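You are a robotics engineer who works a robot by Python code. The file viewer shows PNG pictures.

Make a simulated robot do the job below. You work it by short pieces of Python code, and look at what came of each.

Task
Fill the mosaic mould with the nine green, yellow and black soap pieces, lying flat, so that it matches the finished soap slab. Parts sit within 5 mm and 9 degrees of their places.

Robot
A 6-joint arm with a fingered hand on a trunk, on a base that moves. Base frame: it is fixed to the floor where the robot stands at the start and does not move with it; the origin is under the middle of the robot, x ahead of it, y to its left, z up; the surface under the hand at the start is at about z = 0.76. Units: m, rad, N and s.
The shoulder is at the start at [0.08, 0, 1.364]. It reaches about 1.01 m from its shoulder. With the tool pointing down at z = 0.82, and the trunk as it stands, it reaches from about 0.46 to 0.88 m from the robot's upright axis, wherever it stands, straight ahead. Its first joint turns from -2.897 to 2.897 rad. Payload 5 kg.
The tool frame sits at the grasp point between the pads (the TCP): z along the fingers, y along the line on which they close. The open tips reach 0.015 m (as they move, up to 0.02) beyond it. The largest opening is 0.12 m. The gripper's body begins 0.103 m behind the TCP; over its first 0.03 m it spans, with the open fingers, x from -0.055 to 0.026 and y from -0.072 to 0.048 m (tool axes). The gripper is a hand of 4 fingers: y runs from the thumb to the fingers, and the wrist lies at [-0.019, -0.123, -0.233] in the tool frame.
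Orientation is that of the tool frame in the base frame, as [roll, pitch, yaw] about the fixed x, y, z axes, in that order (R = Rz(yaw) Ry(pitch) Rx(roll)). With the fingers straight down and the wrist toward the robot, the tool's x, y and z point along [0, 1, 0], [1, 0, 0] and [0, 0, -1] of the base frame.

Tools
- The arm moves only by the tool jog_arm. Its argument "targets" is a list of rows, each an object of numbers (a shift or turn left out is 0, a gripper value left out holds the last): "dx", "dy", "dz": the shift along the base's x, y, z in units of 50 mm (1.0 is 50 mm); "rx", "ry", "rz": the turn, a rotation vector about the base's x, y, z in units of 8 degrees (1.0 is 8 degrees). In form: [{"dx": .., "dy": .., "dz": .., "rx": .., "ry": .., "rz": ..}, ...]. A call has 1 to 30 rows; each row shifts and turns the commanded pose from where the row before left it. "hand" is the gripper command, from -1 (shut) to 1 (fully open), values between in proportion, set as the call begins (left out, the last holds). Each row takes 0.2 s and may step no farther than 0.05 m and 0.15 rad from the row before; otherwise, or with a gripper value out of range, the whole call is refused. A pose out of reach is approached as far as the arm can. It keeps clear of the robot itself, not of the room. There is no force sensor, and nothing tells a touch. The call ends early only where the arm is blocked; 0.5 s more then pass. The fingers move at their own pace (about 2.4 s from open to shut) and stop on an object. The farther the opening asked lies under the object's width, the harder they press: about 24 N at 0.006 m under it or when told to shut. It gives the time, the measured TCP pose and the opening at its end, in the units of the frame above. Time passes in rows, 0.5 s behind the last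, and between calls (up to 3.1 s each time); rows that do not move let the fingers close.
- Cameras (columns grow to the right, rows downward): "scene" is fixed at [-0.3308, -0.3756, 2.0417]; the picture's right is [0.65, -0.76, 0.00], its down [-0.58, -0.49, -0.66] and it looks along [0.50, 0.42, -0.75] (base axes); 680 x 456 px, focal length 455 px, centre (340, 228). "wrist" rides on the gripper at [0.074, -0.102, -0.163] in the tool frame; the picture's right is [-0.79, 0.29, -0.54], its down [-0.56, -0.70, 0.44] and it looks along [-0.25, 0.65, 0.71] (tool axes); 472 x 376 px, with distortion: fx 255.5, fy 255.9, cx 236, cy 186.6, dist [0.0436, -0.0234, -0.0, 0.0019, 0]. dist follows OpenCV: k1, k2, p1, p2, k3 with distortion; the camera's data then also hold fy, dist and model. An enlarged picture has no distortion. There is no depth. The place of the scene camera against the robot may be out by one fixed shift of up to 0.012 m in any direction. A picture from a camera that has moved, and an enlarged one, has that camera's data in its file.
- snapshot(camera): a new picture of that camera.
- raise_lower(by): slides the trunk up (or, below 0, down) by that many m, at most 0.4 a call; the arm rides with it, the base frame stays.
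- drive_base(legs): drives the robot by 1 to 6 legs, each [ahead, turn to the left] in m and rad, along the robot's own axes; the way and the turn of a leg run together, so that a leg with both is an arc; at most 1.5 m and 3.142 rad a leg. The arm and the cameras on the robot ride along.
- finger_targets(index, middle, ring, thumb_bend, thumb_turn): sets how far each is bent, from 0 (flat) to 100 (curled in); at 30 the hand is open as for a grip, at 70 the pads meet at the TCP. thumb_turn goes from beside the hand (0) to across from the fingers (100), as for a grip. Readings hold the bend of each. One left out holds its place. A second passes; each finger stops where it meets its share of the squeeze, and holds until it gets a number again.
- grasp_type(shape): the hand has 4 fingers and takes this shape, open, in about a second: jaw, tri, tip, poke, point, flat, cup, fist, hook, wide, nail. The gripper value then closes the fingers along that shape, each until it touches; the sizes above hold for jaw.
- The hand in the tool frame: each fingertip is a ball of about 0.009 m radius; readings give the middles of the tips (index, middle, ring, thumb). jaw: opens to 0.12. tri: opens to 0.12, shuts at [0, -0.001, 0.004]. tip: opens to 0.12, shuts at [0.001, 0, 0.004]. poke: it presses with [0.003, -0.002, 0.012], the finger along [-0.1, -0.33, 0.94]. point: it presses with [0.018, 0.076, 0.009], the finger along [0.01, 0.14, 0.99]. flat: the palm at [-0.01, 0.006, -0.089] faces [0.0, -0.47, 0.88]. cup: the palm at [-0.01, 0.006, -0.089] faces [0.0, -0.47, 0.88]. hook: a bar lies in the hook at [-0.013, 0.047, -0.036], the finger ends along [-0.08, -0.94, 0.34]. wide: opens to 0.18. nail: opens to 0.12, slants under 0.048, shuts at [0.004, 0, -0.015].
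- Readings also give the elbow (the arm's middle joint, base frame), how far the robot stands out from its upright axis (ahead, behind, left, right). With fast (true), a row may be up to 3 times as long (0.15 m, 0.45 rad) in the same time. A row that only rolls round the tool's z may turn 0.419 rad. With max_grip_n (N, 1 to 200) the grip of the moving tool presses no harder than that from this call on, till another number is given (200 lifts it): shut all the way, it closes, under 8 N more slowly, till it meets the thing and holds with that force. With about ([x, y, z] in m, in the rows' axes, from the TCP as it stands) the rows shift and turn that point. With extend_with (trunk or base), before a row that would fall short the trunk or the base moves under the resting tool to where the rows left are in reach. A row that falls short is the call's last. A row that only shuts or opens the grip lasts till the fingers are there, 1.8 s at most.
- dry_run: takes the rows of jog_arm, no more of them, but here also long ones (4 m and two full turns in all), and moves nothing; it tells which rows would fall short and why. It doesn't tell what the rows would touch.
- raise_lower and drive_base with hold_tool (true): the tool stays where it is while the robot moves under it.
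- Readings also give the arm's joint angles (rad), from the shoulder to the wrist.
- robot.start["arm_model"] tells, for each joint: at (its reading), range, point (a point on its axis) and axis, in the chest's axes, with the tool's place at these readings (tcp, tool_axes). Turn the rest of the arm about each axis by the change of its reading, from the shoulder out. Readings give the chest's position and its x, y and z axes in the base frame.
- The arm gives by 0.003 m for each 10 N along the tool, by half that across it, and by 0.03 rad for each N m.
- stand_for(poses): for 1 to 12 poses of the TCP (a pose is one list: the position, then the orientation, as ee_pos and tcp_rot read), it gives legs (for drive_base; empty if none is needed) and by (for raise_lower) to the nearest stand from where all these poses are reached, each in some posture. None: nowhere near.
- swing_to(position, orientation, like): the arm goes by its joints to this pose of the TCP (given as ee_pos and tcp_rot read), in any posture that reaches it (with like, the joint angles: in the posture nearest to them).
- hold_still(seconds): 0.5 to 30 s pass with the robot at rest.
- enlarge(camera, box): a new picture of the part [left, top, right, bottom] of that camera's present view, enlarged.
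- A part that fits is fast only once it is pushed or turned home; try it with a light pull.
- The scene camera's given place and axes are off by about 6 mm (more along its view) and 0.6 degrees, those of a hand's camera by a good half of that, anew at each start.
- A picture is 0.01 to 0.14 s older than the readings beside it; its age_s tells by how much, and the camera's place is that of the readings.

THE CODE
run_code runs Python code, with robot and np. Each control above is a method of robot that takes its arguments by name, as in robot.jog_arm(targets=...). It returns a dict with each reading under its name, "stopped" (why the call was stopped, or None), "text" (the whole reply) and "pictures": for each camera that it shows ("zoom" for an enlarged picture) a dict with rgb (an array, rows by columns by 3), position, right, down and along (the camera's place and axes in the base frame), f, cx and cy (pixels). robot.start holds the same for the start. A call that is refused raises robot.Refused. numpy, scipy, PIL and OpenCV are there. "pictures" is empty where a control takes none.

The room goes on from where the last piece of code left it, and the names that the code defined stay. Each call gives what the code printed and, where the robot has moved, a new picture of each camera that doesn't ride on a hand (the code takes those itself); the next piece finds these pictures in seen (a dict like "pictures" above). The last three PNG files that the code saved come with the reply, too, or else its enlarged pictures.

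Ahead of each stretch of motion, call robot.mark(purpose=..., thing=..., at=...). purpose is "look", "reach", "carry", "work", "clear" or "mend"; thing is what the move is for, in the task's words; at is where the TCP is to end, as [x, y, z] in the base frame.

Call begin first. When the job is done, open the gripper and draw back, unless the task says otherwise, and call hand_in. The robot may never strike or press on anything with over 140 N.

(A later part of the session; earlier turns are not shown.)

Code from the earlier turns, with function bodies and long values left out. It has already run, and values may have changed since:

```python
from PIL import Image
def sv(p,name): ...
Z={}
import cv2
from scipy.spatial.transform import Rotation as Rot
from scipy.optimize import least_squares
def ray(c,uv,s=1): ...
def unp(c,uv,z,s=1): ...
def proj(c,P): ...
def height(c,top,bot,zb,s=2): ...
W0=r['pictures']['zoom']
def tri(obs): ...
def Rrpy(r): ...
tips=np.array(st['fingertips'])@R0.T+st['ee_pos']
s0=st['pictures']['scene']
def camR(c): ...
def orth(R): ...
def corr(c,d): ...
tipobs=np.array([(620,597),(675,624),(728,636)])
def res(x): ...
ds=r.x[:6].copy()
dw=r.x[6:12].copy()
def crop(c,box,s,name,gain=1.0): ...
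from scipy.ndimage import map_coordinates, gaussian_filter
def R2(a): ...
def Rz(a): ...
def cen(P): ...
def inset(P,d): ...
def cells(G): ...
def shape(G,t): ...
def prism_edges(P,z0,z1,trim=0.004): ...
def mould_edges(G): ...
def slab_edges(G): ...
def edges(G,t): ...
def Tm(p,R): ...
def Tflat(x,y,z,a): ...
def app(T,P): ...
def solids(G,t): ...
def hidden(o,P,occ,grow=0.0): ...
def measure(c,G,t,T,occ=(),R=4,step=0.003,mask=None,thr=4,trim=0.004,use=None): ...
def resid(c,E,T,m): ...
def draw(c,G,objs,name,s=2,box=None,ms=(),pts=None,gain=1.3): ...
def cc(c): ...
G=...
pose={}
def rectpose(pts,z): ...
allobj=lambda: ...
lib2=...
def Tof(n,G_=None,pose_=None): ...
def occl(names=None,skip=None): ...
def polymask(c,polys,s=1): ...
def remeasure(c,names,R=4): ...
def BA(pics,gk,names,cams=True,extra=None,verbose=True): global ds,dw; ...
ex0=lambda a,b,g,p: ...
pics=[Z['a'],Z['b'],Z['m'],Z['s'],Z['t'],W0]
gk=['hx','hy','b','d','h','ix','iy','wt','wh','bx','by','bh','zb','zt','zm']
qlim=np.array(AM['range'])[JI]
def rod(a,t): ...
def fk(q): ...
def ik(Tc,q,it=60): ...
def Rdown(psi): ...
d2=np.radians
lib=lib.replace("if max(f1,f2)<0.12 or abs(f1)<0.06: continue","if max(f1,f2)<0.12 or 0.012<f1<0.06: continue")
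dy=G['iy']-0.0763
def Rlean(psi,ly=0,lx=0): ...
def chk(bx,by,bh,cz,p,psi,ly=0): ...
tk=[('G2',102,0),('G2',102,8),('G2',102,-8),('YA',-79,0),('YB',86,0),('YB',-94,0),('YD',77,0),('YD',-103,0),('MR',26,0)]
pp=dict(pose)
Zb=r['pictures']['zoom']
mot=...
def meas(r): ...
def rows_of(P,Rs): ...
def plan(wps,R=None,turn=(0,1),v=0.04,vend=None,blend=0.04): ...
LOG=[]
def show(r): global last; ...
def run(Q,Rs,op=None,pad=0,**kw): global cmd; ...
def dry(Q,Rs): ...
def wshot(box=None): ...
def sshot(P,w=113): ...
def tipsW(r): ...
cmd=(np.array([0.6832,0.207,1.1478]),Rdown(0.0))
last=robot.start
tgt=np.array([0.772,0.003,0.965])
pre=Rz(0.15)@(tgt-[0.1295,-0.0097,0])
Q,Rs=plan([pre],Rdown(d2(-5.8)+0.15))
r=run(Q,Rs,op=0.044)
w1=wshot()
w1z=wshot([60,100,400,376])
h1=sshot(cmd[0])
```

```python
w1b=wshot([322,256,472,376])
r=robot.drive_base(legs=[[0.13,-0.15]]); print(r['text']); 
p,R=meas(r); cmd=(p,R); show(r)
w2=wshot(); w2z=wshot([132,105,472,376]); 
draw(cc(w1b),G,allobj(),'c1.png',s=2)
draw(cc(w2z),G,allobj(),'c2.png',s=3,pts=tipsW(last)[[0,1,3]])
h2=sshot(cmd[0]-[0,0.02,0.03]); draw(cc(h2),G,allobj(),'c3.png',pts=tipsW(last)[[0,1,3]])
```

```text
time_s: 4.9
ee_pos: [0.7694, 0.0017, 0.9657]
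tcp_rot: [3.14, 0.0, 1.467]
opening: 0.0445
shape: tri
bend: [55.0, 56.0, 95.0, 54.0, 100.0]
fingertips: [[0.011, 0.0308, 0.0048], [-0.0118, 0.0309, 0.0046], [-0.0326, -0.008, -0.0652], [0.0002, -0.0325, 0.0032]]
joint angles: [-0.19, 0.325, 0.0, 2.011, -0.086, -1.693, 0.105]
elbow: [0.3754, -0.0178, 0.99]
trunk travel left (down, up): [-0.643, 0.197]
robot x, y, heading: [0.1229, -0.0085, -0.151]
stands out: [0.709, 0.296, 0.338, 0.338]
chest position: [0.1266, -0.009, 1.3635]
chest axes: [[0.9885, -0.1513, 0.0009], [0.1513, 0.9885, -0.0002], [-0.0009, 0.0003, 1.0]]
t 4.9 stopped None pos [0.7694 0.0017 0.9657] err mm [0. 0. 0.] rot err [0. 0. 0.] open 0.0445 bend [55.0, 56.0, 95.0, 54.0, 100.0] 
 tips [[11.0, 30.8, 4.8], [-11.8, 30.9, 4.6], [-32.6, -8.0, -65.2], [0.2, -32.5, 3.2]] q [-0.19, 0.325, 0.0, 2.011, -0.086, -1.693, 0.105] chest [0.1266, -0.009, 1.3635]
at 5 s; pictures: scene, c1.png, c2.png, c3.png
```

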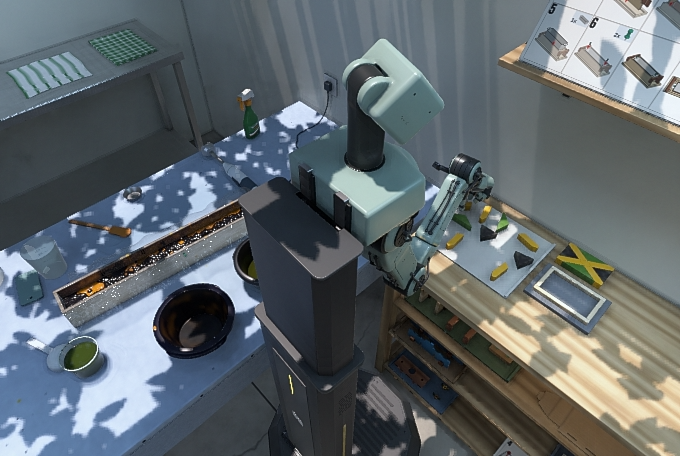

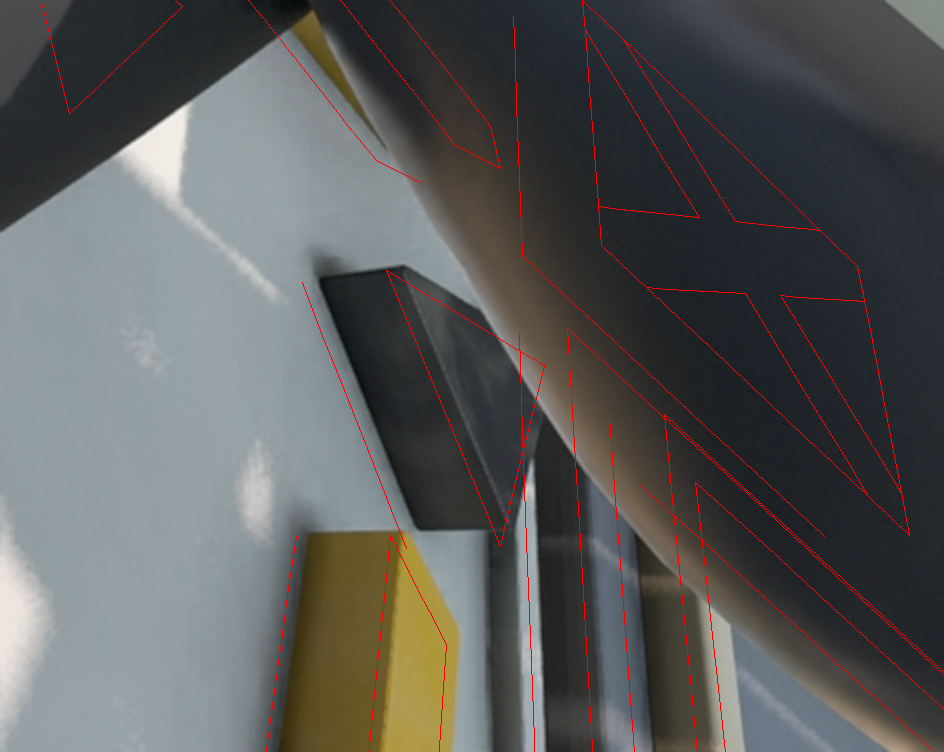

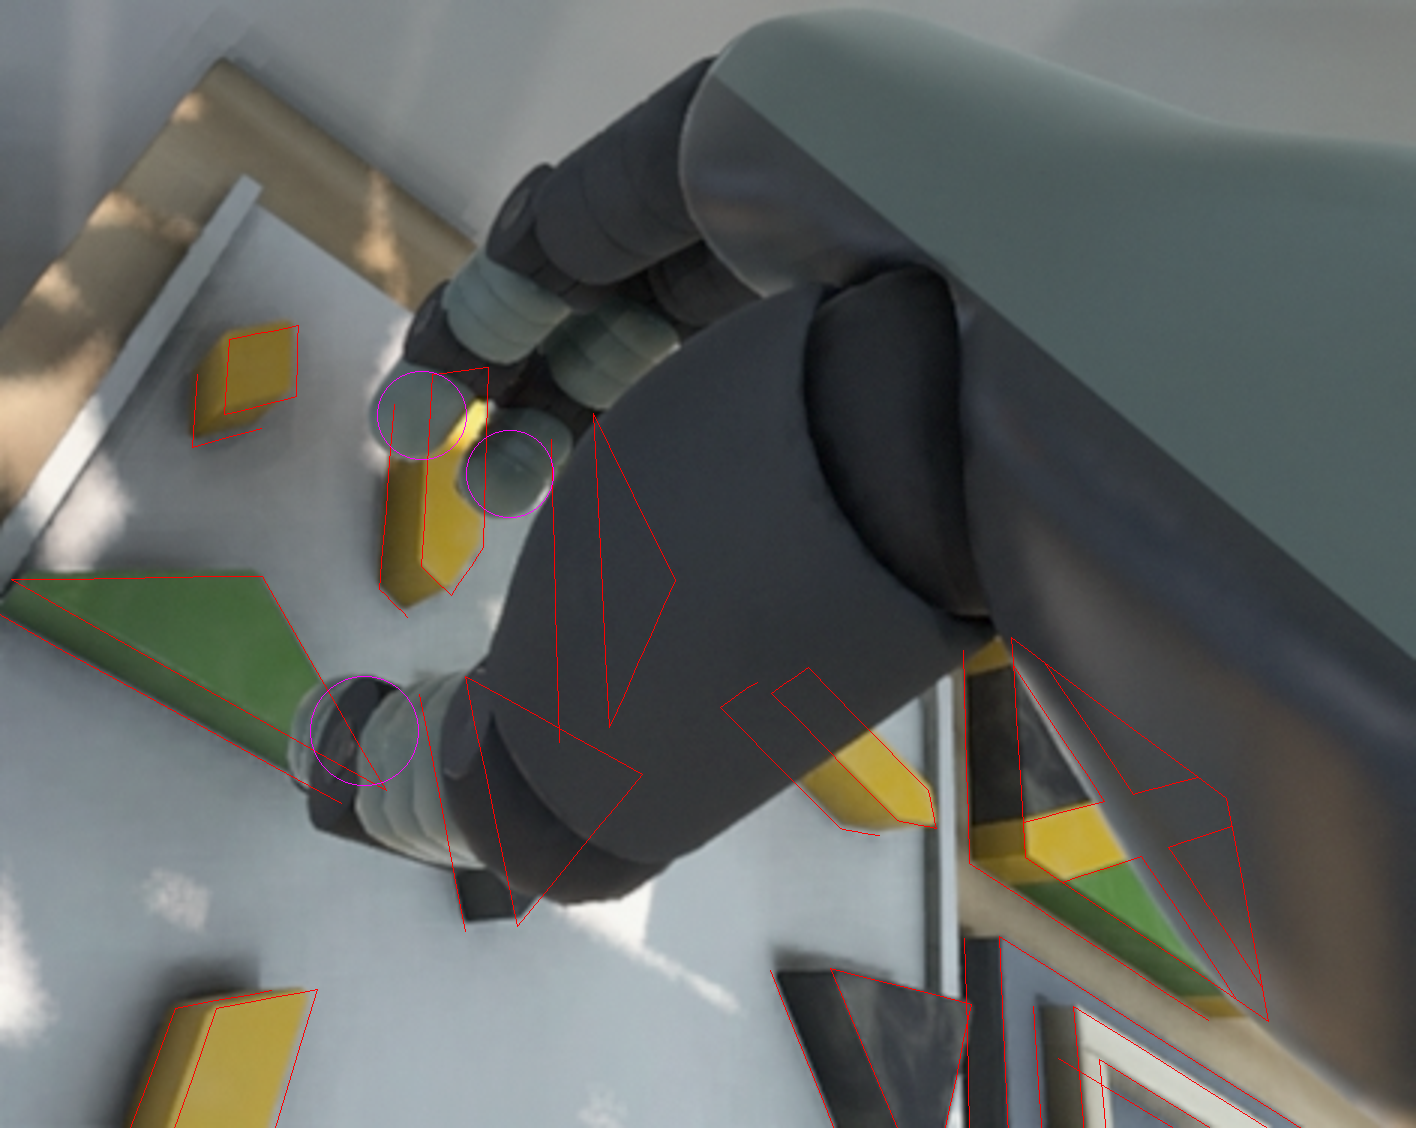

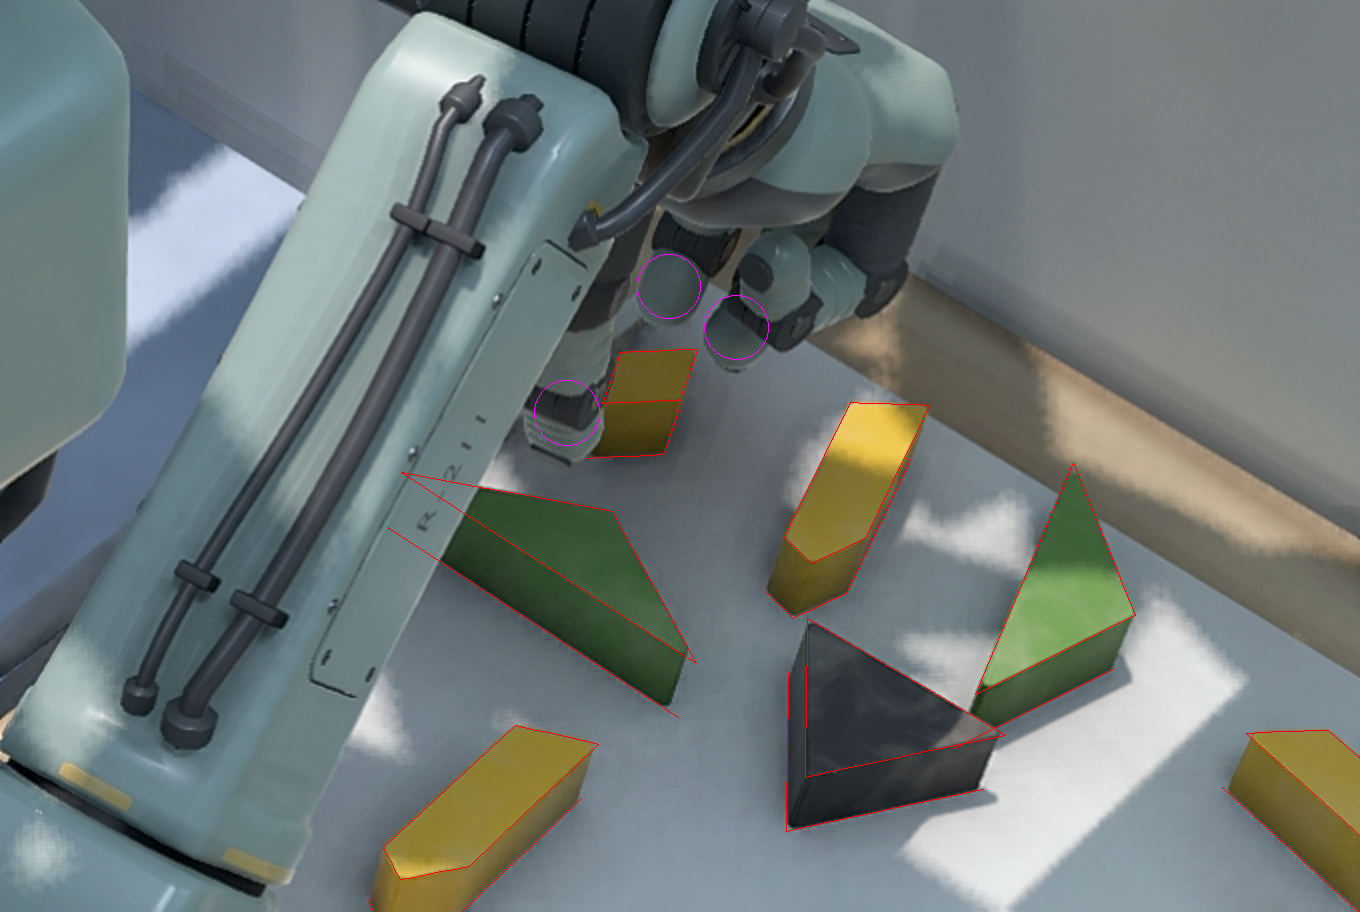

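```python
def toN(c,pts,s): return np.array([[(u/s-c['cx'])/c['f'],(v/s-c['cy'])/c['f']] for u,v in pts])
HM_body=toN(w2z,[(400,360),(395,320),(480,215),(540,150),(700,45),(760,0),(1500,0),(2500,900),(2500,1700),(1400,1180),(1240,1030),(1100,860),(990,660),(680,880),(600,915),(520,905),(440,850),(430,740),(480,650),(540,500),(560,440),(480,390)],3)
def handmask(c,r=None):
    r=r or c['rd']; m=polymask(c,[HM_body*c['f']+[c['cx'],c['cy']]]).astype(np.uint8); k=cc(c); p,R=meas(r); tp=np.array(r['fingertips'])
    def blob(P,rad):
        P=np.array(P)@R.T+p; uv=proj(k,P); dep=(P-k['position'])@k['along']; pts=[]
        for x,d,q in zip(uv,dep,rad): pts+=[x+q*c['f']/d*np.array([np.cos(a),np.sin(a)]) for a in np.linspace(0,6.28,20)]
        cv2.fillConvexPoly(m,cv2.convexHull(np.round(pts).astype(np.int32)),1)
    for i in (0,1): blob([tp[i],tp[i]+[0,0.012,-0.02]],[.0115,.013]); blob([tp[i]+[0,0.012,-0.02],[tp[i][0],0.04,-0.05]],[.013,.014])
    blob([tp[3],tp[3]+[0,-0.012,-0.018]],[.0135,.014]); blob([tp[3]+[0,-0.012,-0.018],[0.0,tp[3][1]*0.6-0.028,-0.045]],[.014,.016])
    c['mask']=m>0; return c
def ball(c,P,a0,a1,R=6):
    "centre of a fingertip from the arc a0..a1 (deg, picture) of its outline"
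    k=cc(c); x=proj(k,P)[0]; r0=0.009*c['f']/((P-k['position'])@k['along']); im=gaussian_filter(np.sqrt(c['rgb']/255.)*255,(0.7,0.7,0))
    for it in range(2):
        pts=[]
        for a in np.radians(np.linspace(a0,a1,30)):
            n=np.array([np.cos(a),np.sin(a)]); kk=np.arange(-R,R+.01,.25); g=x+(r0+kk)[:,None]*n-0.5
            pr=np.stack([map_coordinates(im[...,ch],[g[:,1],g[:,0]],order=1) for ch in range(3)],1); gr=np.linalg.norm(pr[8:]-pr[:-8],axis=1); pts.append(x+(r0+kk[4:-4][gr.argmax()])*n)
        pts=np.array(pts); f=least_squares(lambda y:np.r_[np.linalg.norm(pts-y[:2],axis=1)-y[2],(y[2]/r0-1)*20],np.r_[x,r0],loss='cauchy',f_scale=0.3); x=f.x[:2]; R=3
    return x,f.x[2]/r0,np.median(np.abs(f.fun))
TO=[]
for c,i,a0,a1 in [(h1,0,0,190),(h1,1,100,220),(h2,0,10,200),(h2,1,100,220),(w1z,0,20,220),(w1z,1,30,210),(w2z,0,20,220),(w2z,1,30,210)]:
    P=tipsW(c['rd'])[i]; x,s,e=ball(c,P,a0,a1); print(c['cam'],i,x,x-proj(cc(c),P)[0],round(s,3),round(e,2)); TO.append((c,P,x))
for c in (w1b,w2z,w1z): handmask(c)
im=w2z['rgb'].copy(); im[w2z['mask']]//=2; im[...,0][w2z['mask']]+=60; Image.fromarray(im).resize((944,752)).save('c1.png')
def exT(a,b,g,p):
    o=[((proj(corr(Z['h'],a),tips[:3])*2-tipobs)/6).ravel()]
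    for c,P,x in TO:
        k=corr(c,a if c['cam']=='scene' else b); o.append((proj(k,P)[0]-x)*((P-k['position'])@k['along'])/c['f']/0.0006)
    return np.concatenate(o)
pics=[Z['a'],Z['b'],Z['m'],Z['s'],W0,w1b,w2z]
w2z['sig']=0.6; w1b['sig']=1.0
for R in (10,4,3):
    remeasure(w1b,['K2','YD','YC'] if R>5 else list(pose),R); remeasure(w2z,list(pose),min(R,5))
    if R>5: w1b['sig']=4; w2z['sig']=2
    else: w2z['sig']=0.6; w1b['sig']=1.0
    BA(pics,gk,list(pose),extra=exT)
print(exT(ds,dw,G,pose).round(1))
draw(cc(w1b),G,allobj(),'c2.png',s=2,ms=w1b['ms'].values())
draw(cc(w2z),G,allobj(),'c3.png',s=3,ms=w2z['ms'].values(),pts=tipsW(last)[[0,1,3]])
```

```text
scene 0 [346.6992 198.3154] [-3.4413  3.6837] 1.065 0.21
scene 1 [384.3859 217.9471] [0.2387 4.2866] 1.054 0.14
scene 0 [334.3995 147.4217] [-0.1842  4.0324] 0.992 0.27
scene 1 [370.4195 168.3799] [2.067  4.7885] 1.136 0.23
wrist 0 [236.7416 142.4089] [ 1.6374 -1.0981] 1.044 0.45
wrist 1 [266.4149 160.942 ] [ 3.9983 -2.8788] 0.953 0.26
wrist 0 [137.2181 139.0426] [-3.5347  0.5239] 0.958 0.23
wrist 1 [167.0787 158.7944] [-2.8609  0.7505] 0.964 0.16
ds [-0.0012 -0.0017  0.0099  0.0129 -0.0017 -0.0052] dw [ 0.0027  0.0005  0.0062 -0.0014 -0.0031 -0.001 ] sd [0.0031 0.0019 0.0037 0.0012 0.0021 0.0015 0.0005 0.0005 0.0011 0.0019 0.0017 0.0019]
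{'hx': (np.float64(46.24), np.float64(0.12)), 'hy': (np.float64(75.35), np.float64(0.18)), 'b': (np.float64(11.07), np.float64(0.04)), 'd': (np.float64(0.73), np.float64(0.03)), 'h': (np.float64(23.39), np.float64(0.1)), 'ix': (np.float64(46.53), np.float64(0.12)), 'iy': (np.float64(75.57), np.float64(0.17)), 'wt': (np.float64(11.92), np.float64(0.06)), 'wh': (np.float64(14.35), np.float64(0.08)), 'bx': (np.float64(16.23), np.float64(0.1)), 'by': (np.float64(16.95), np.float64(0.08)), 'bh': (np.float64(13.89), np.float64(0.18)), 'zb': (np.float64(849.77), np.float64(0.83)), 'zt': (np.float64(857.65), np.float64(0.71)), 'zm': (np.float64(866.3), np.float64(0.82))}
fit [(668, 0.21), (919, 0.17), (1040, 0.18), (863, 0.17), (839, 0.27), (106, 0.82), (582, 0.22)]
e [[ 0.0002 -0.0001  0.      0.0002  0.0005 -0.0005]
 [-0.0001  0.0001  0.0001 -0.0002 -0.0008  0.0005]
 [ 0.0001 -0.      0.      0.0001  0.0004 -0.0001]]
ds [-0.001  -0.0012  0.0118  0.0133 -0.0015 -0.0051] dw [ 0.0029  0.0006  0.0063 -0.001  -0.004  -0.0003] sd [0.003  0.0018 0.0033 0.0011 0.002  0.0015 0.0004 0.0004 0.0009 0.0017 0.0015 0.0018]
{'hx': (np.float64(46.23), np.float64(0.11)), 'hy': (np.float64(75.29), np.float64(0.17)), 'b': (np.float64(11.06), np.float64(0.04)), 'd': (np.float64(0.72), np.float64(0.03)), 'h': (np.float64(23.27), np.float64(0.09)), 'ix': (np.float64(46.51), np.float64(0.11)), 'iy': (np.float64(75.51), np.float64(0.16)), 'wt': (np.float64(11.9), np.float64(0.05)), 'wh': (np.float64(14.36), np.float64(0.08)), 'bx': (np.float64(16.24), np.float64(0.09)), 'by': (np.float64(16.95), np.float64(0.07)), 'bh': (np.float64(13.86), np.float64(0.15)), 'zb': (np.float64(849.59), np.float64(0.77)), 'zt': (np.float64(857.62), np.float64(0.69)), 'zm': (np.float64(865.89), np.float64(0.74))}
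fit [(668, 0.19), (919, 0.17), (1040, 0.18), (863, 0.17), (839, 0.25), (162, 0.47), (566, 0.2)]
e [[ 0.0002 -0.0001  0.      0.0003  0.0007 -0.0008]
 [-0.0002  0.0001  0.     -0.0005 -0.0008  0.0007]
 [ 0.0002 -0.0001  0.      0.0004  0.0001 -0.    ]]
ds [-0.0012 -0.0008  0.0119  0.0135 -0.0014 -0.0051] dw [ 0.0029  0.0006  0.0063 -0.0009 -0.0039 -0.0003] sd [0.003  0.0018 0.0033 0.0011 0.002  0.0015 0.0004 0.0004 0.0009 0.0017 0.0015 0.0018]
{'hx': (np.float64(46.24), np.float64(0.11)), 'hy': (np.float64(75.3), np.float64(0.17)), 'b': (np.float64(11.06), np.float64(0.04)), 'd': (np.float64(0.72), np.float64(0.03)), 'h': (np.float64(23.26), np.float64(0.09)), 'ix': (np.float64(46.52), np.float64(0.11)), 'iy': (np.float64(75.51), np.float64(0.16)), 'wt': (np.float64(11.9), np.float64(0.05)), 'wh': (np.float64(14.36), np.float64(0.08)), 'bx': (np.float64(16.26), np.float64(0.09)), 'by': (np.float64(16.94), np.float64(0.07)), 'bh': (np.float64(13.78), np.float64(0.15)), 'zb': (np.float64(849.59), np.float64(0.77)), 'zt': (np.float64(857.63), np.float64(0.69)), 'zm': (np.float64(865.86), np.float64(0.74))}
fit [(668, 0.2), (919, 0.18), (1040, 0.19), (863, 0.18), (839, 0.25), (152, 0.41), (577, 0.19)]
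e [[ 0.0002 -0.0001  0.      0.0003  0.0006 -0.0008]
 [-0.0002  0.0001  0.     -0.0005 -0.0007  0.0007]
 [ 0.0002 -0.0001  0.      0.0005  0.0001  0.    ]]
[ 0.3  0.2 -0.4 -0.2 -0.2 -0.2  1.6  0.3 -1.5 -0.   1.5 -0.1 -0.3 -0.5 -2.3  0.4 -4.3  2.6  3.  -1.3  2.9 -1.2]
at 5 s; pictures: c1.png, c2.png, c3.png
```

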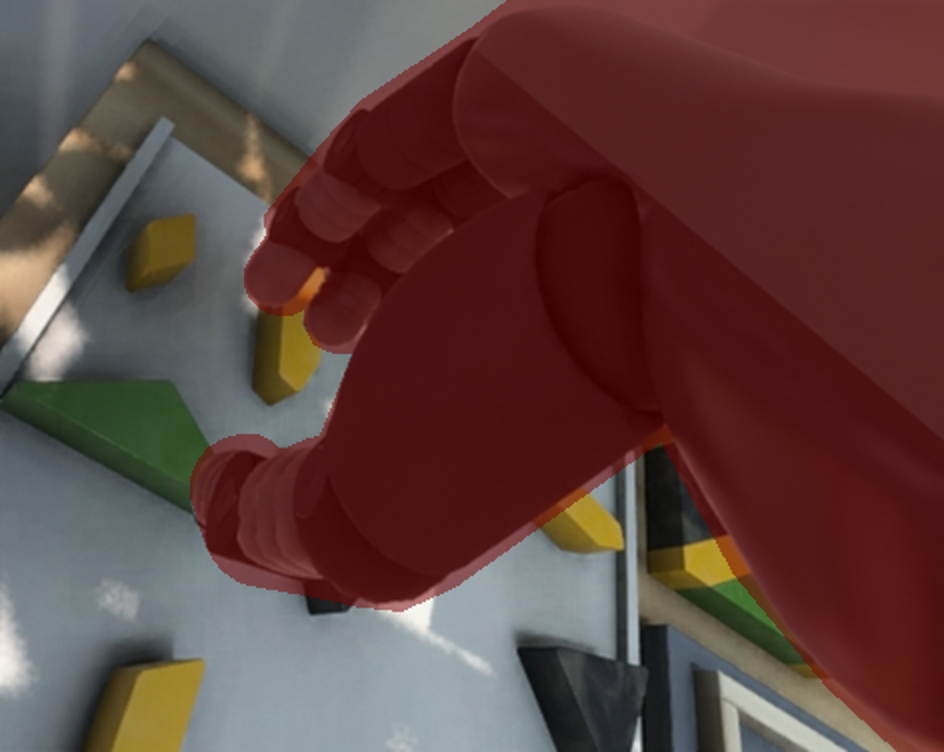

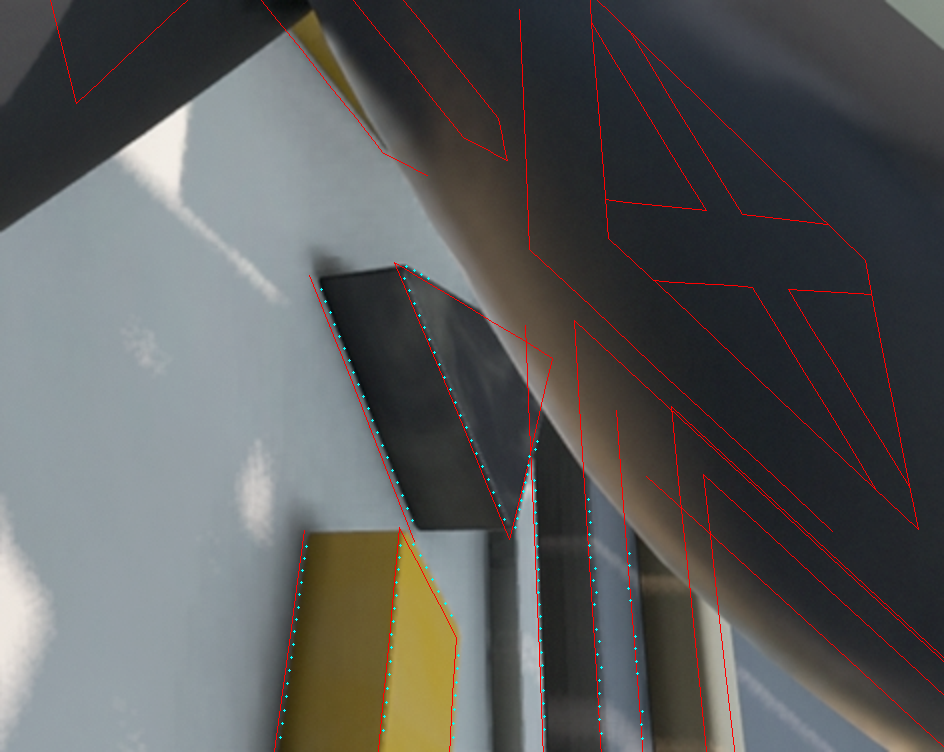

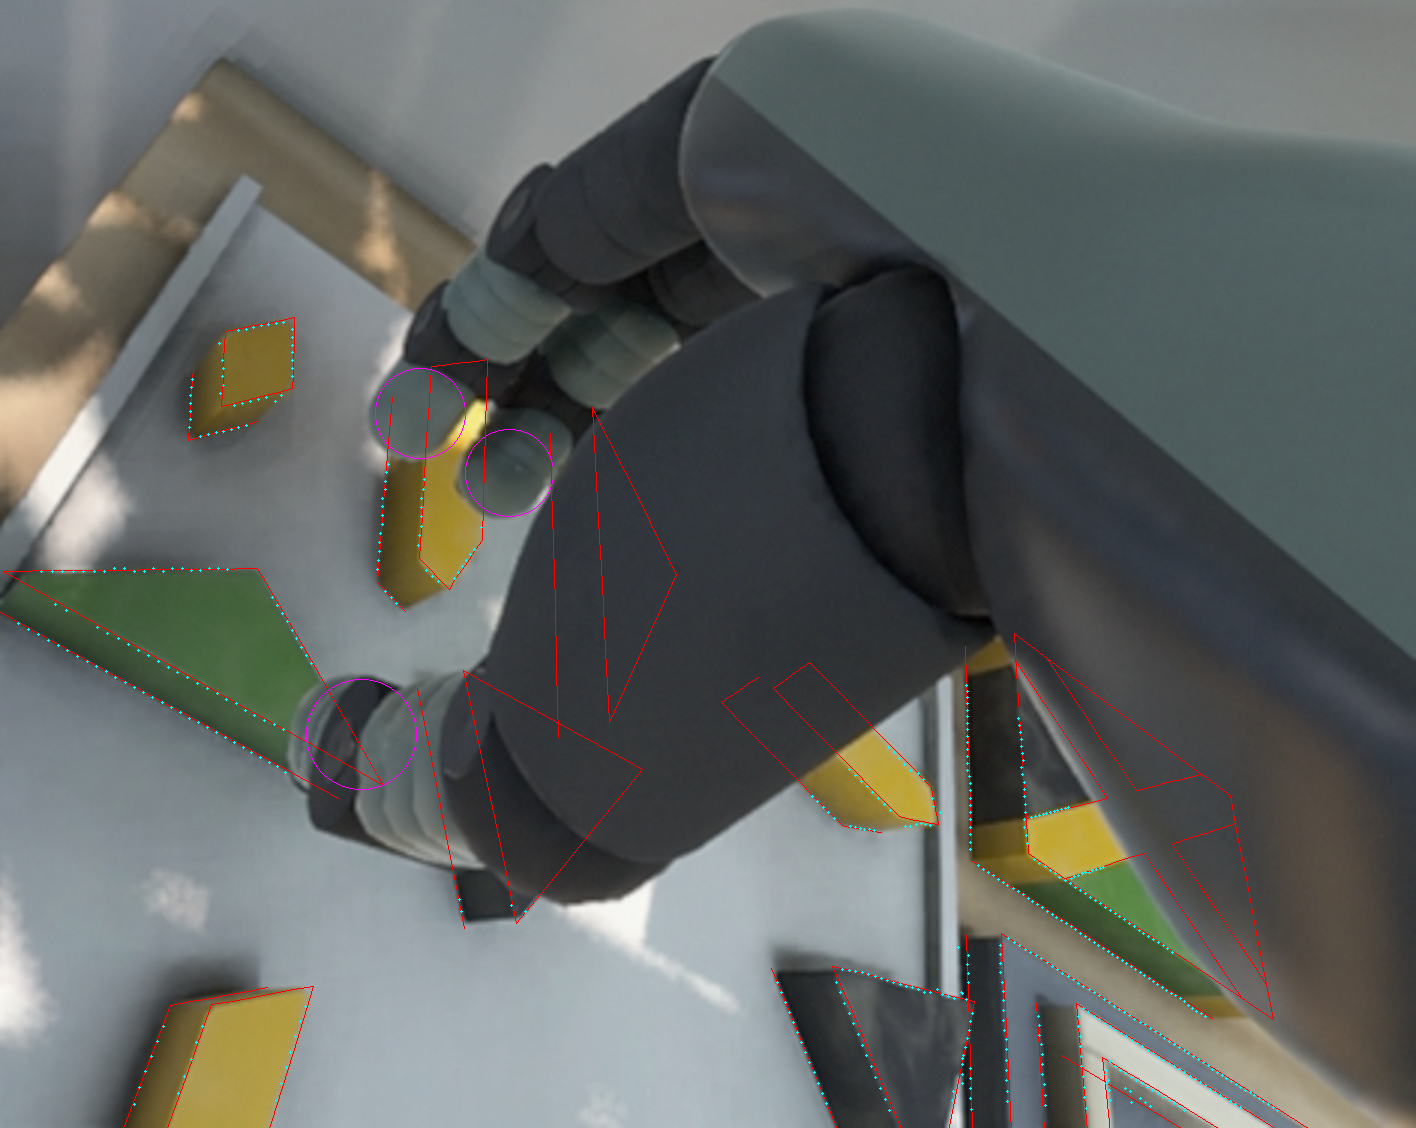

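```python
for c in (w1,w1z,w1b,w2,w2z):
    p,R=meas(c['rd']); print({k:c[k] for k in ('f','cx','cy','age_s')},c.get('fy'),R.T@(c['position']-p),(R.T@camR(c)).T.ravel().round(3))
for c,P,x in TO[4:]: print((x-[c['cx'],c['cy']])/c['f'])
def warp_from(src,dst):
    H,W=dst['rgb'].shape[:2]; u,v=np.meshgrid(np.arange(W)+.5,np.arange(H)+.5)
    D=((u-dst['cx'])/dst['f'])[...,None]*dst['right']+((v-dst['cy'])/dst['f'])[...,None]*dst['down']+dst['along']
    uv=proj(src,D.reshape(-1,3)+src['position']).reshape(H,W,2)-.5
    return cv2.remap(src['rgb'],uv[...,0].astype('f4'),uv[...,1].astype('f4'),cv2.INTER_CUBIC)
def align(src,dst):
    a=cv2.GaussianBlur(cv2.cvtColor(warp_from(src,dst),cv2.COLOR_RGB2GRAY).astype('f4'),(0,0),1); b=cv2.GaussianBlur(cv2.cvtColor(dst['rgb'],cv2.COLOR_RGB2GRAY).astype('f4'),(0,0),1.5)
    cc_,M=cv2.findTransformECC(a,b,np.eye(2,3,dtype='f4'),cv2.MOTION_AFFINE,(3,200,1e-6),(warp_from(src,dst).sum(2)>0).astype('u1'),1); 
    H,W=a.shape; C=np.array([[0,0,1],[W,0,1],[W/2,H/2,1],[0,H,1],[W,H,1]]); print(round(cc_,3),(C@M.T-C[:,:2]).round(2).tolist())
align(w1,w1z); align(w2,w2z); align(w1,w1b)
for b in ([160,160,320,288],[0,0,472,376],[180,180,280,260]):
    c=wshot(b); print(b,c['f'],c['cx'],c['cy'],c.get('dist')); align(w2,c)
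```

```text
{'f': 255.5, 'cx': 236.0, 'cy': 186.6, 'age_s': 0.029} 255.9 [ 0.0721 -0.1015 -0.163 ] [-0.79   0.288 -0.542 -0.559 -0.701  0.442 -0.253  0.652  0.715]
{'f': 353.4, 'cx': 244.7, 'cy': 118.9, 'age_s': 0.029} None [ 0.0721 -0.1015 -0.163 ] [-0.79   0.288 -0.542 -0.559 -0.701  0.442 -0.253  0.652  0.715]
{'f': 816.5, 'cx': -267.1, 'cy': -216.5, 'age_s': 0.029} None [ 0.0721 -0.1015 -0.163 ] [-0.79   0.288 -0.542 -0.559 -0.701  0.442 -0.253  0.652  0.715]
{'f': 255.5, 'cx': 236.0, 'cy': 186.6, 'age_s': 0.03} 255.9 [ 0.0744 -0.1033 -0.1616] [-0.79   0.288 -0.542 -0.559 -0.701  0.442 -0.252  0.652  0.715]
{'f': 360.5, 'cx': 146.0, 'cy': 114.0, 'age_s': 0.03} None [ 0.0744 -0.1033 -0.1616] [-0.79   0.288 -0.542 -0.559 -0.701  0.442 -0.252  0.652  0.715]
[-0.0225  0.0665]
[0.0614 0.119 ]
[-0.0244  0.0695]
[0.0585 0.1243]
0.994 [[0.15, -0.18], [0.13, -0.24], [0.02, -0.19], [-0.1, -0.15], [-0.12, -0.2]]
0.994 [[0.07, -0.26], [0.11, -0.61], [0.03, -0.34], [-0.05, -0.06], [-0.01, -0.42]]
0.992 [[-0.24, 0.79], [0.34, -1.17], [-0.61, -0.65], [-1.55, -0.12], [-0.97, -2.08]]
[160, 160, 320, 288] 756.5 224.7 78.4 None
0.99 [[-0.53, 0.34], [-0.8, -0.51], [-0.5, -0.38], [-0.2, -0.25], [-0.46, -1.09]]
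[0, 0, 472, 376] 259.4 237.4 186.6 None
0.986 [[0.14, 0.04], [0.04, -0.12], [0.06, -0.26], [0.08, -0.41], [-0.01, -0.57]]
[180, 180, 280, 260] 1206.8 264.4 31.2 None
0.983 [[-0.84, 0.98], [-1.23, -0.57], [-0.92, -0.05], [-0.61, 0.46], [-1.0, -1.09]]
at 5 s; pictures: 027_zoom.png, 028_zoom.png, 029_zoom.png
```

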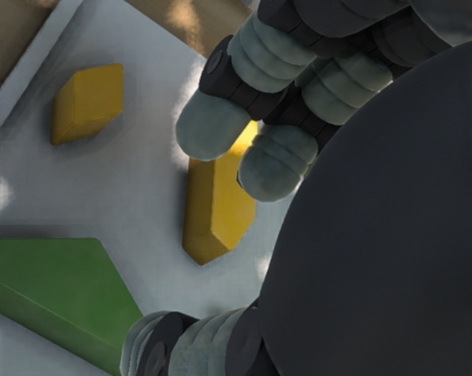

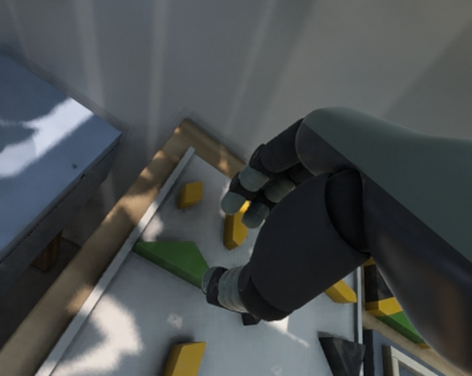

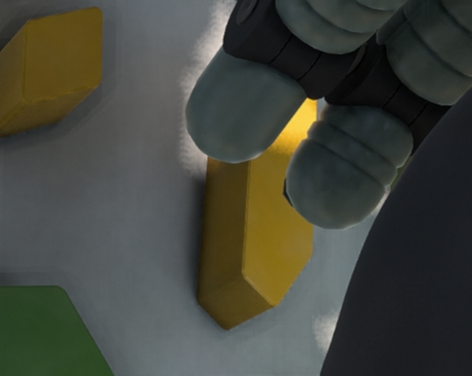

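```python
MOUNT=Tm([0.074,-0.1022,-0.1626],orth(meas(w2['rd'])[1].T@camR(w2)))
def tie(c):
    if 'pos0' not in c: c['pos0']=c['position']
    T=Tm(*meas(c['rd']))@MOUNT; c['position']=T[:3,3]; c['right'],c['down'],c['along']=T[:3,:3].T; return c
W0['rd']=robot.start; W0['grp']=0
for c in (W0,w1,w1z,w1b,w2,w2z): tie(c); print((c['position']-c['pos0'])*1000)
_w=wshot
def wshot(box=None): return handmask(tie(_w(box)))
lib2=lib2.replace("[.0003,.0003,.0003,.001,.001,.001]","ESD"); ESD=[.0006,.0006,.0006,.0015,.0015,.0015]; exec(lib2)
w2y=wshot([130,150,290,278]); w2x=wshot([322,256,472,376]); w2v=wshot([140,280,260,376])
w2y['sig']=w2x['sig']=w2v['sig']=1.0
TO=TO[:4]
for c,i,a0,a1 in [(w1z,0,20,220),(w1z,1,30,210),(w2z,0,20,220),(w2z,1,30,210),(w2y,0,20,220),(w2y,1,30,210)]:
    P=tipsW(c['rd'])[i]; x,s,e=ball(c,P,a0,a1,R=6 if c is not w2y else 10); print(c['cam'],i,x,x-proj(cc(c),P)[0],round(s,3),round(e,2)); TO.append((c,P,x))
pics=[Z['a'],Z['b'],Z['m'],Z['s'],W0,w1b,w2y,w2x,w2v]
for R in (8,4):
    for c in (w1b,w2y,w2x,w2v): remeasure(c,[n for n in pose if n!='M' or R<5],R); c['sig']=3 if R>5 else 1
    BA(pics,gk,list(pose),extra=exT)
print(exT(ds,dw,G,pose).round(1))
for n in pose: print(n,pose[n][:2],np.degrees(pose[n][2]).round(1))
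draw(cc(w1b),G,allobj(),'c2.png',s=2,ms=w1b['ms'].values())
draw(cc(w2y),G,allobj(),'c3.png',s=3,ms=w2y['ms'].values(),pts=tipsW(last)[[0,1,3]])
```

```text
[ 0.4116 -0.0781  0.6084]
[-0.8288  1.8206 -0.3891]
[-0.8288  1.8206 -0.3891]
[-0.8288  1.8206 -0.3891]
[ 1.0597 -0.4825  1.037 ]
[ 1.0597 -0.4825  1.037 ]
wrist 0 [236.7811 142.4266] [-0.91   -0.8428] 1.032 0.44
wrist 1 [265.977  162.1451] [ 0.6705 -1.7284] 0.937 0.2
wrist 0 [137.1001 139.0597] [-1.1231 -0.4412] 0.936 0.23
wrist 1 [167.0294 158.8647] [-0.9318 -0.4759] 0.946 0.2
wrist 0 [293.4918 160.5499] [-2.5103 -0.6924] 0.957 0.15
wrist 1 [355.778  200.4847] [-2.546  -2.3358] 1.001 0.28
ds [-0.0032 -0.0006  0.0087  0.0136 -0.0005 -0.0049] dw [ 0.0035  0.0006  0.0041 -0.002  -0.0051 -0.0016] sd [0.0032 0.002  0.0038 0.0012 0.0021 0.0016 0.0005 0.0005 0.0012 0.0021 0.0018 0.002 ]
{'hx': (np.float64(46.3), np.float64(0.13)), 'hy': (np.float64(75.38), np.float64(0.19)), 'b': (np.float64(11.08), np.float64(0.04)), 'd': (np.float64(0.73), np.float64(0.03)), 'h': (np.float64(23.4), np.float64(0.1)), 'ix': (np.float64(46.59), np.float64(0.13)), 'iy': (np.float64(75.59), np.float64(0.18)), 'wt': (np.float64(11.93), np.float64(0.06)), 'wh': (np.float64(14.35), np.float64(0.08)), 'bx': (np.float64(16.25), np.float64(0.1)), 'by': (np.float64(16.95), np.float64(0.08)), 'bh': (np.float64(13.86), np.float64(0.18)), 'zb': (np.float64(850.62), np.float64(0.91)), 'zt': (np.float64(858.5), np.float64(0.81)), 'zm': (np.float64(867.2), np.float64(0.91))}
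fit [(668, 0.22), (919, 0.17), (1040, 0.18), (863, 0.17), (839, 0.24), (96, 0.58), (137, 0.37), (233, 0.32), (25, 0.3)]
e [[ 0.0001 -0.0002  0.0001  0.0004 -0.0012 -0.0009]
 [ 0.0001  0.     -0.0001 -0.0003  0.0004 -0.0001]
 [-0.0001  0.0003  0.0001 -0.0005 -0.0002  0.0007]]
ds [-0.0033 -0.0008  0.0086  0.0135 -0.0005 -0.0045] dw [ 0.0034  0.0007  0.0043 -0.0017 -0.0047 -0.0008] sd [0.0031 0.0018 0.0037 0.0011 0.002  0.0016 0.0004 0.0005 0.001  0.0019 0.0016 0.0019]
{'hx': (np.float64(46.31), np.float64(0.12)), 'hy': (np.float64(75.4), np.float64(0.19)), 'b': (np.float64(11.08), np.float64(0.04)), 'd': (np.float64(0.72), np.float64(0.03)), 'h': (np.float64(23.37), np.float64(0.09)), 'ix': (np.float64(46.58), np.float64(0.12)), 'iy': (np.float64(75.6), np.float64(0.18)), 'wt': (np.float64(11.93), np.float64(0.06)), 'wh': (np.float64(14.33), np.float64(0.08)), 'bx': (np.float64(16.21), np.float64(0.09)), 'by': (np.float64(16.98), np.float64(0.08)), 'bh': (np.float64(14.07), np.float64(0.16)), 'zb': (np.float64(850.38), np.float64(0.85)), 'zt': (np.float64(858.31), np.float64(0.78)), 'zm': (np.float64(866.96), np.float64(0.83))}
fit [(668, 0.2), (919, 0.17), (1040, 0.18), (863, 0.16), (839, 0.24), (171, 0.54), (138, 0.28), (406, 0.27), (28, 0.29)]
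e [[ 0.     -0.0002  0.0001  0.0004 -0.0013 -0.0011]
 [ 0.0003  0.0001 -0.0002 -0.0003  0.0003  0.0002]
 [-0.0002  0.0003  0.0002 -0.0005 -0.      0.0007]]
[ 0.3  0.5 -0.4  0.1 -0.2  0.1  1.8  0.5 -1.4  0.1  0.8  0.  -1.  -0.5  0.3  0.1 -1.6  0.8  0.5 -0.4  0.1 -0.5  0.6 -0.5  0.4  0.2]
D [0.8499 0.0246] -104.5
G1 [0.7725 0.0071] -5.9
YA [ 0.8523 -0.0418] 69.3
G2 [ 0.8506 -0.1086] -78.1
K1 [ 0.7737 -0.0897] -93.3
YB [ 0.6735 -0.0246] 54.3
YC [ 0.8302 -0.2145] -168.3
K2 [ 0.7458 -0.233 ] -83.6
YD [ 0.6553 -0.1977] 109.2
M [ 0.7128 -0.3989] -5.9
S [ 0.8655 -0.3932] -6.1
at 5 s; pictures: c2.png, c3.png
```

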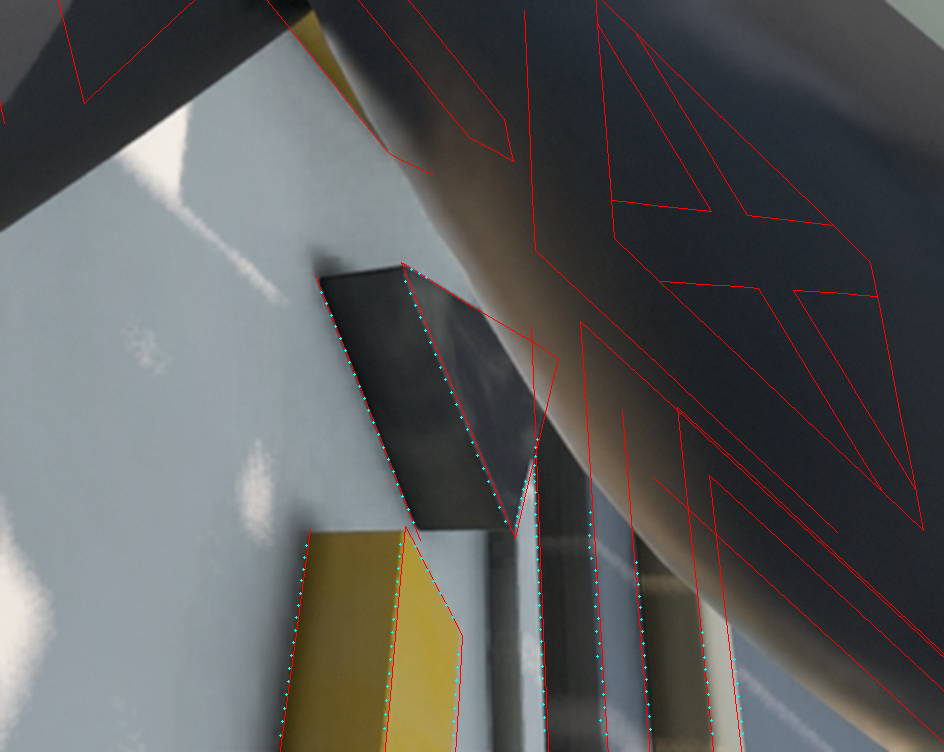

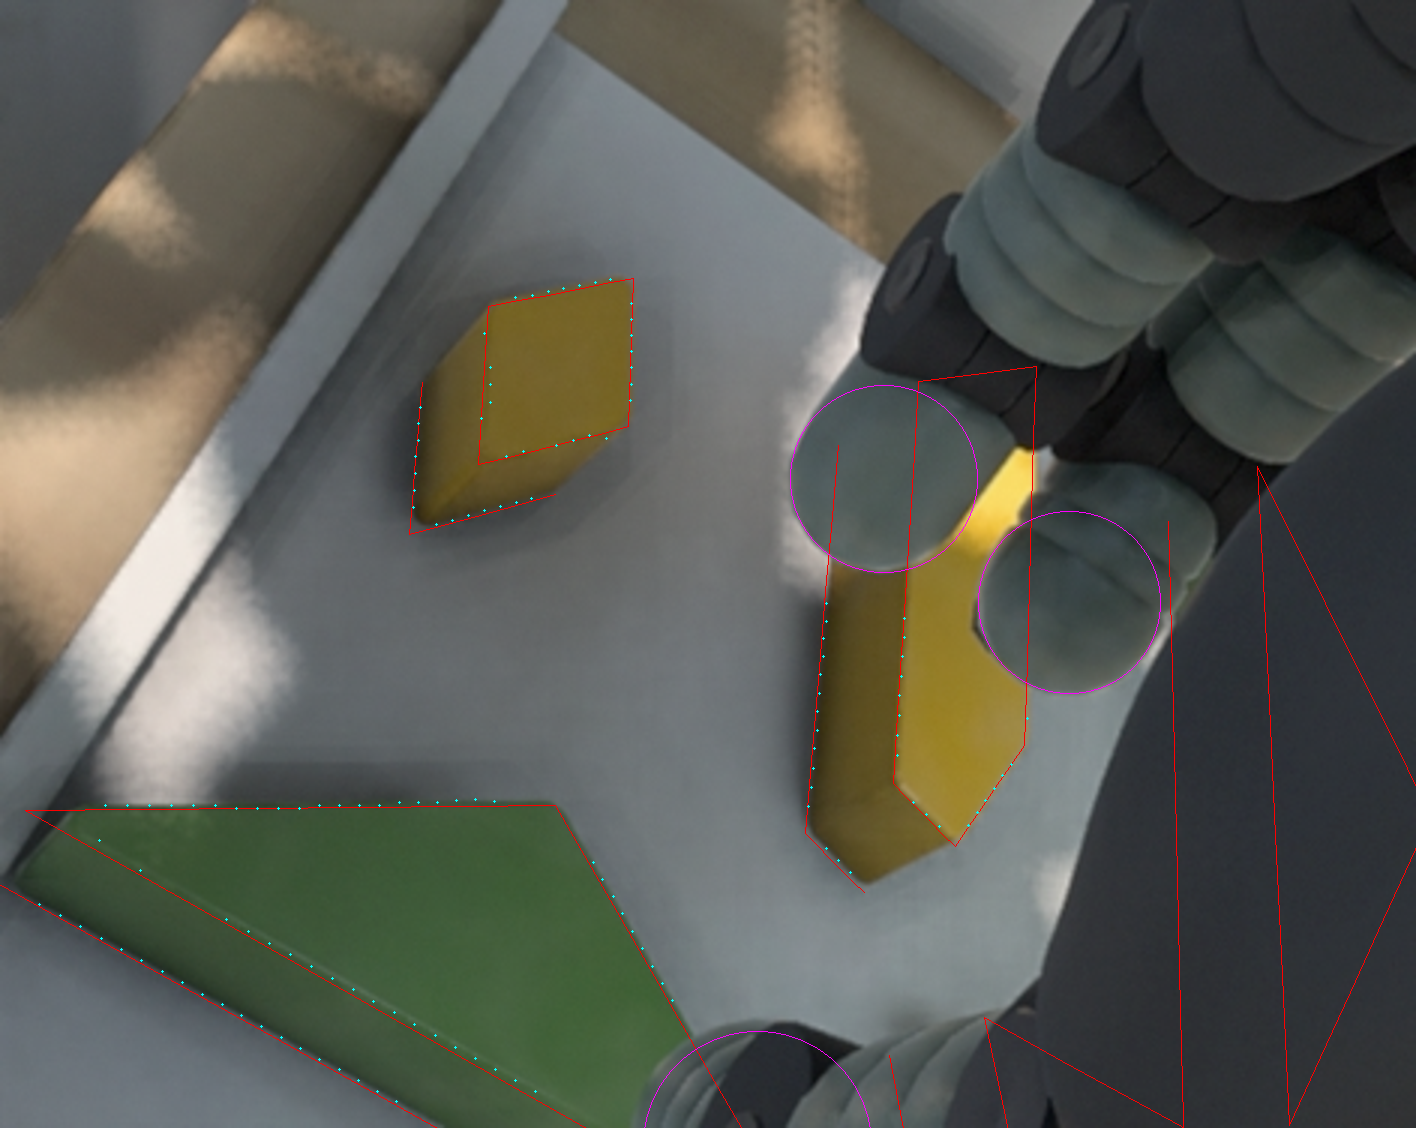

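```python
def gpose(n,loc,psi_loc,depth=0.0045,ly=0):
    "TCP pose: loc = grip middle in the piece's frame, psi_loc = thumb-to-finger direction there"
    T=Tof(n); R=Rlean(pose[n][2]+psi_loc,ly); mid=app(T,[loc[0],loc[1],G['h']+0.0003-depth])
    return mid-R@np.array([-0.0003,-0.0005,0.004]),R
p,R=gpose('G1',(0.0029,0),0); print(p)
robot.mark(purpose='reach',thing='green soap piece',at=p.tolist())
Q,Rs=plan([p+[0,0,0.03],p],R,turn=(0,0.6),vend=0.005); r=run(Q,Rs,op=0.038)
wa=wshot([130,170,290,298]); sa=sshot(p)
draw(cc(wa),G,allobj(),'c1.png',s=2,pts=tipsW(last)[[0,1,3]]); draw(cc(sa),G,allobj(),'c2.png',s=3,box=(170,110,510,340),pts=tipsW(last)[[0,1,3]])
```

```text
[0.7759 0.0071 0.8815]
t 6.5 stopped None pos [0.7775 0.0081 0.8955] err mm [ 1.6  1.  14. ] rot err [ 0.009  0.004 -0.001] open 0.0386 bend [57.0, 57.0, 95.0, 56.0, 100.0] 
 tips [[11.9, 28.3, 4.4], [-12.0, 28.2, 4.8], [-32.6, -8.0, -65.2], [-0.5, -28.9, 3.3]] q [-0.199, 0.26, 0.0, 1.871, -0.084, -1.499, 0.133] chest [0.125, -0.0087, 1.3645]
at 7 s; pictures: scene, c1.png, c2.png
```

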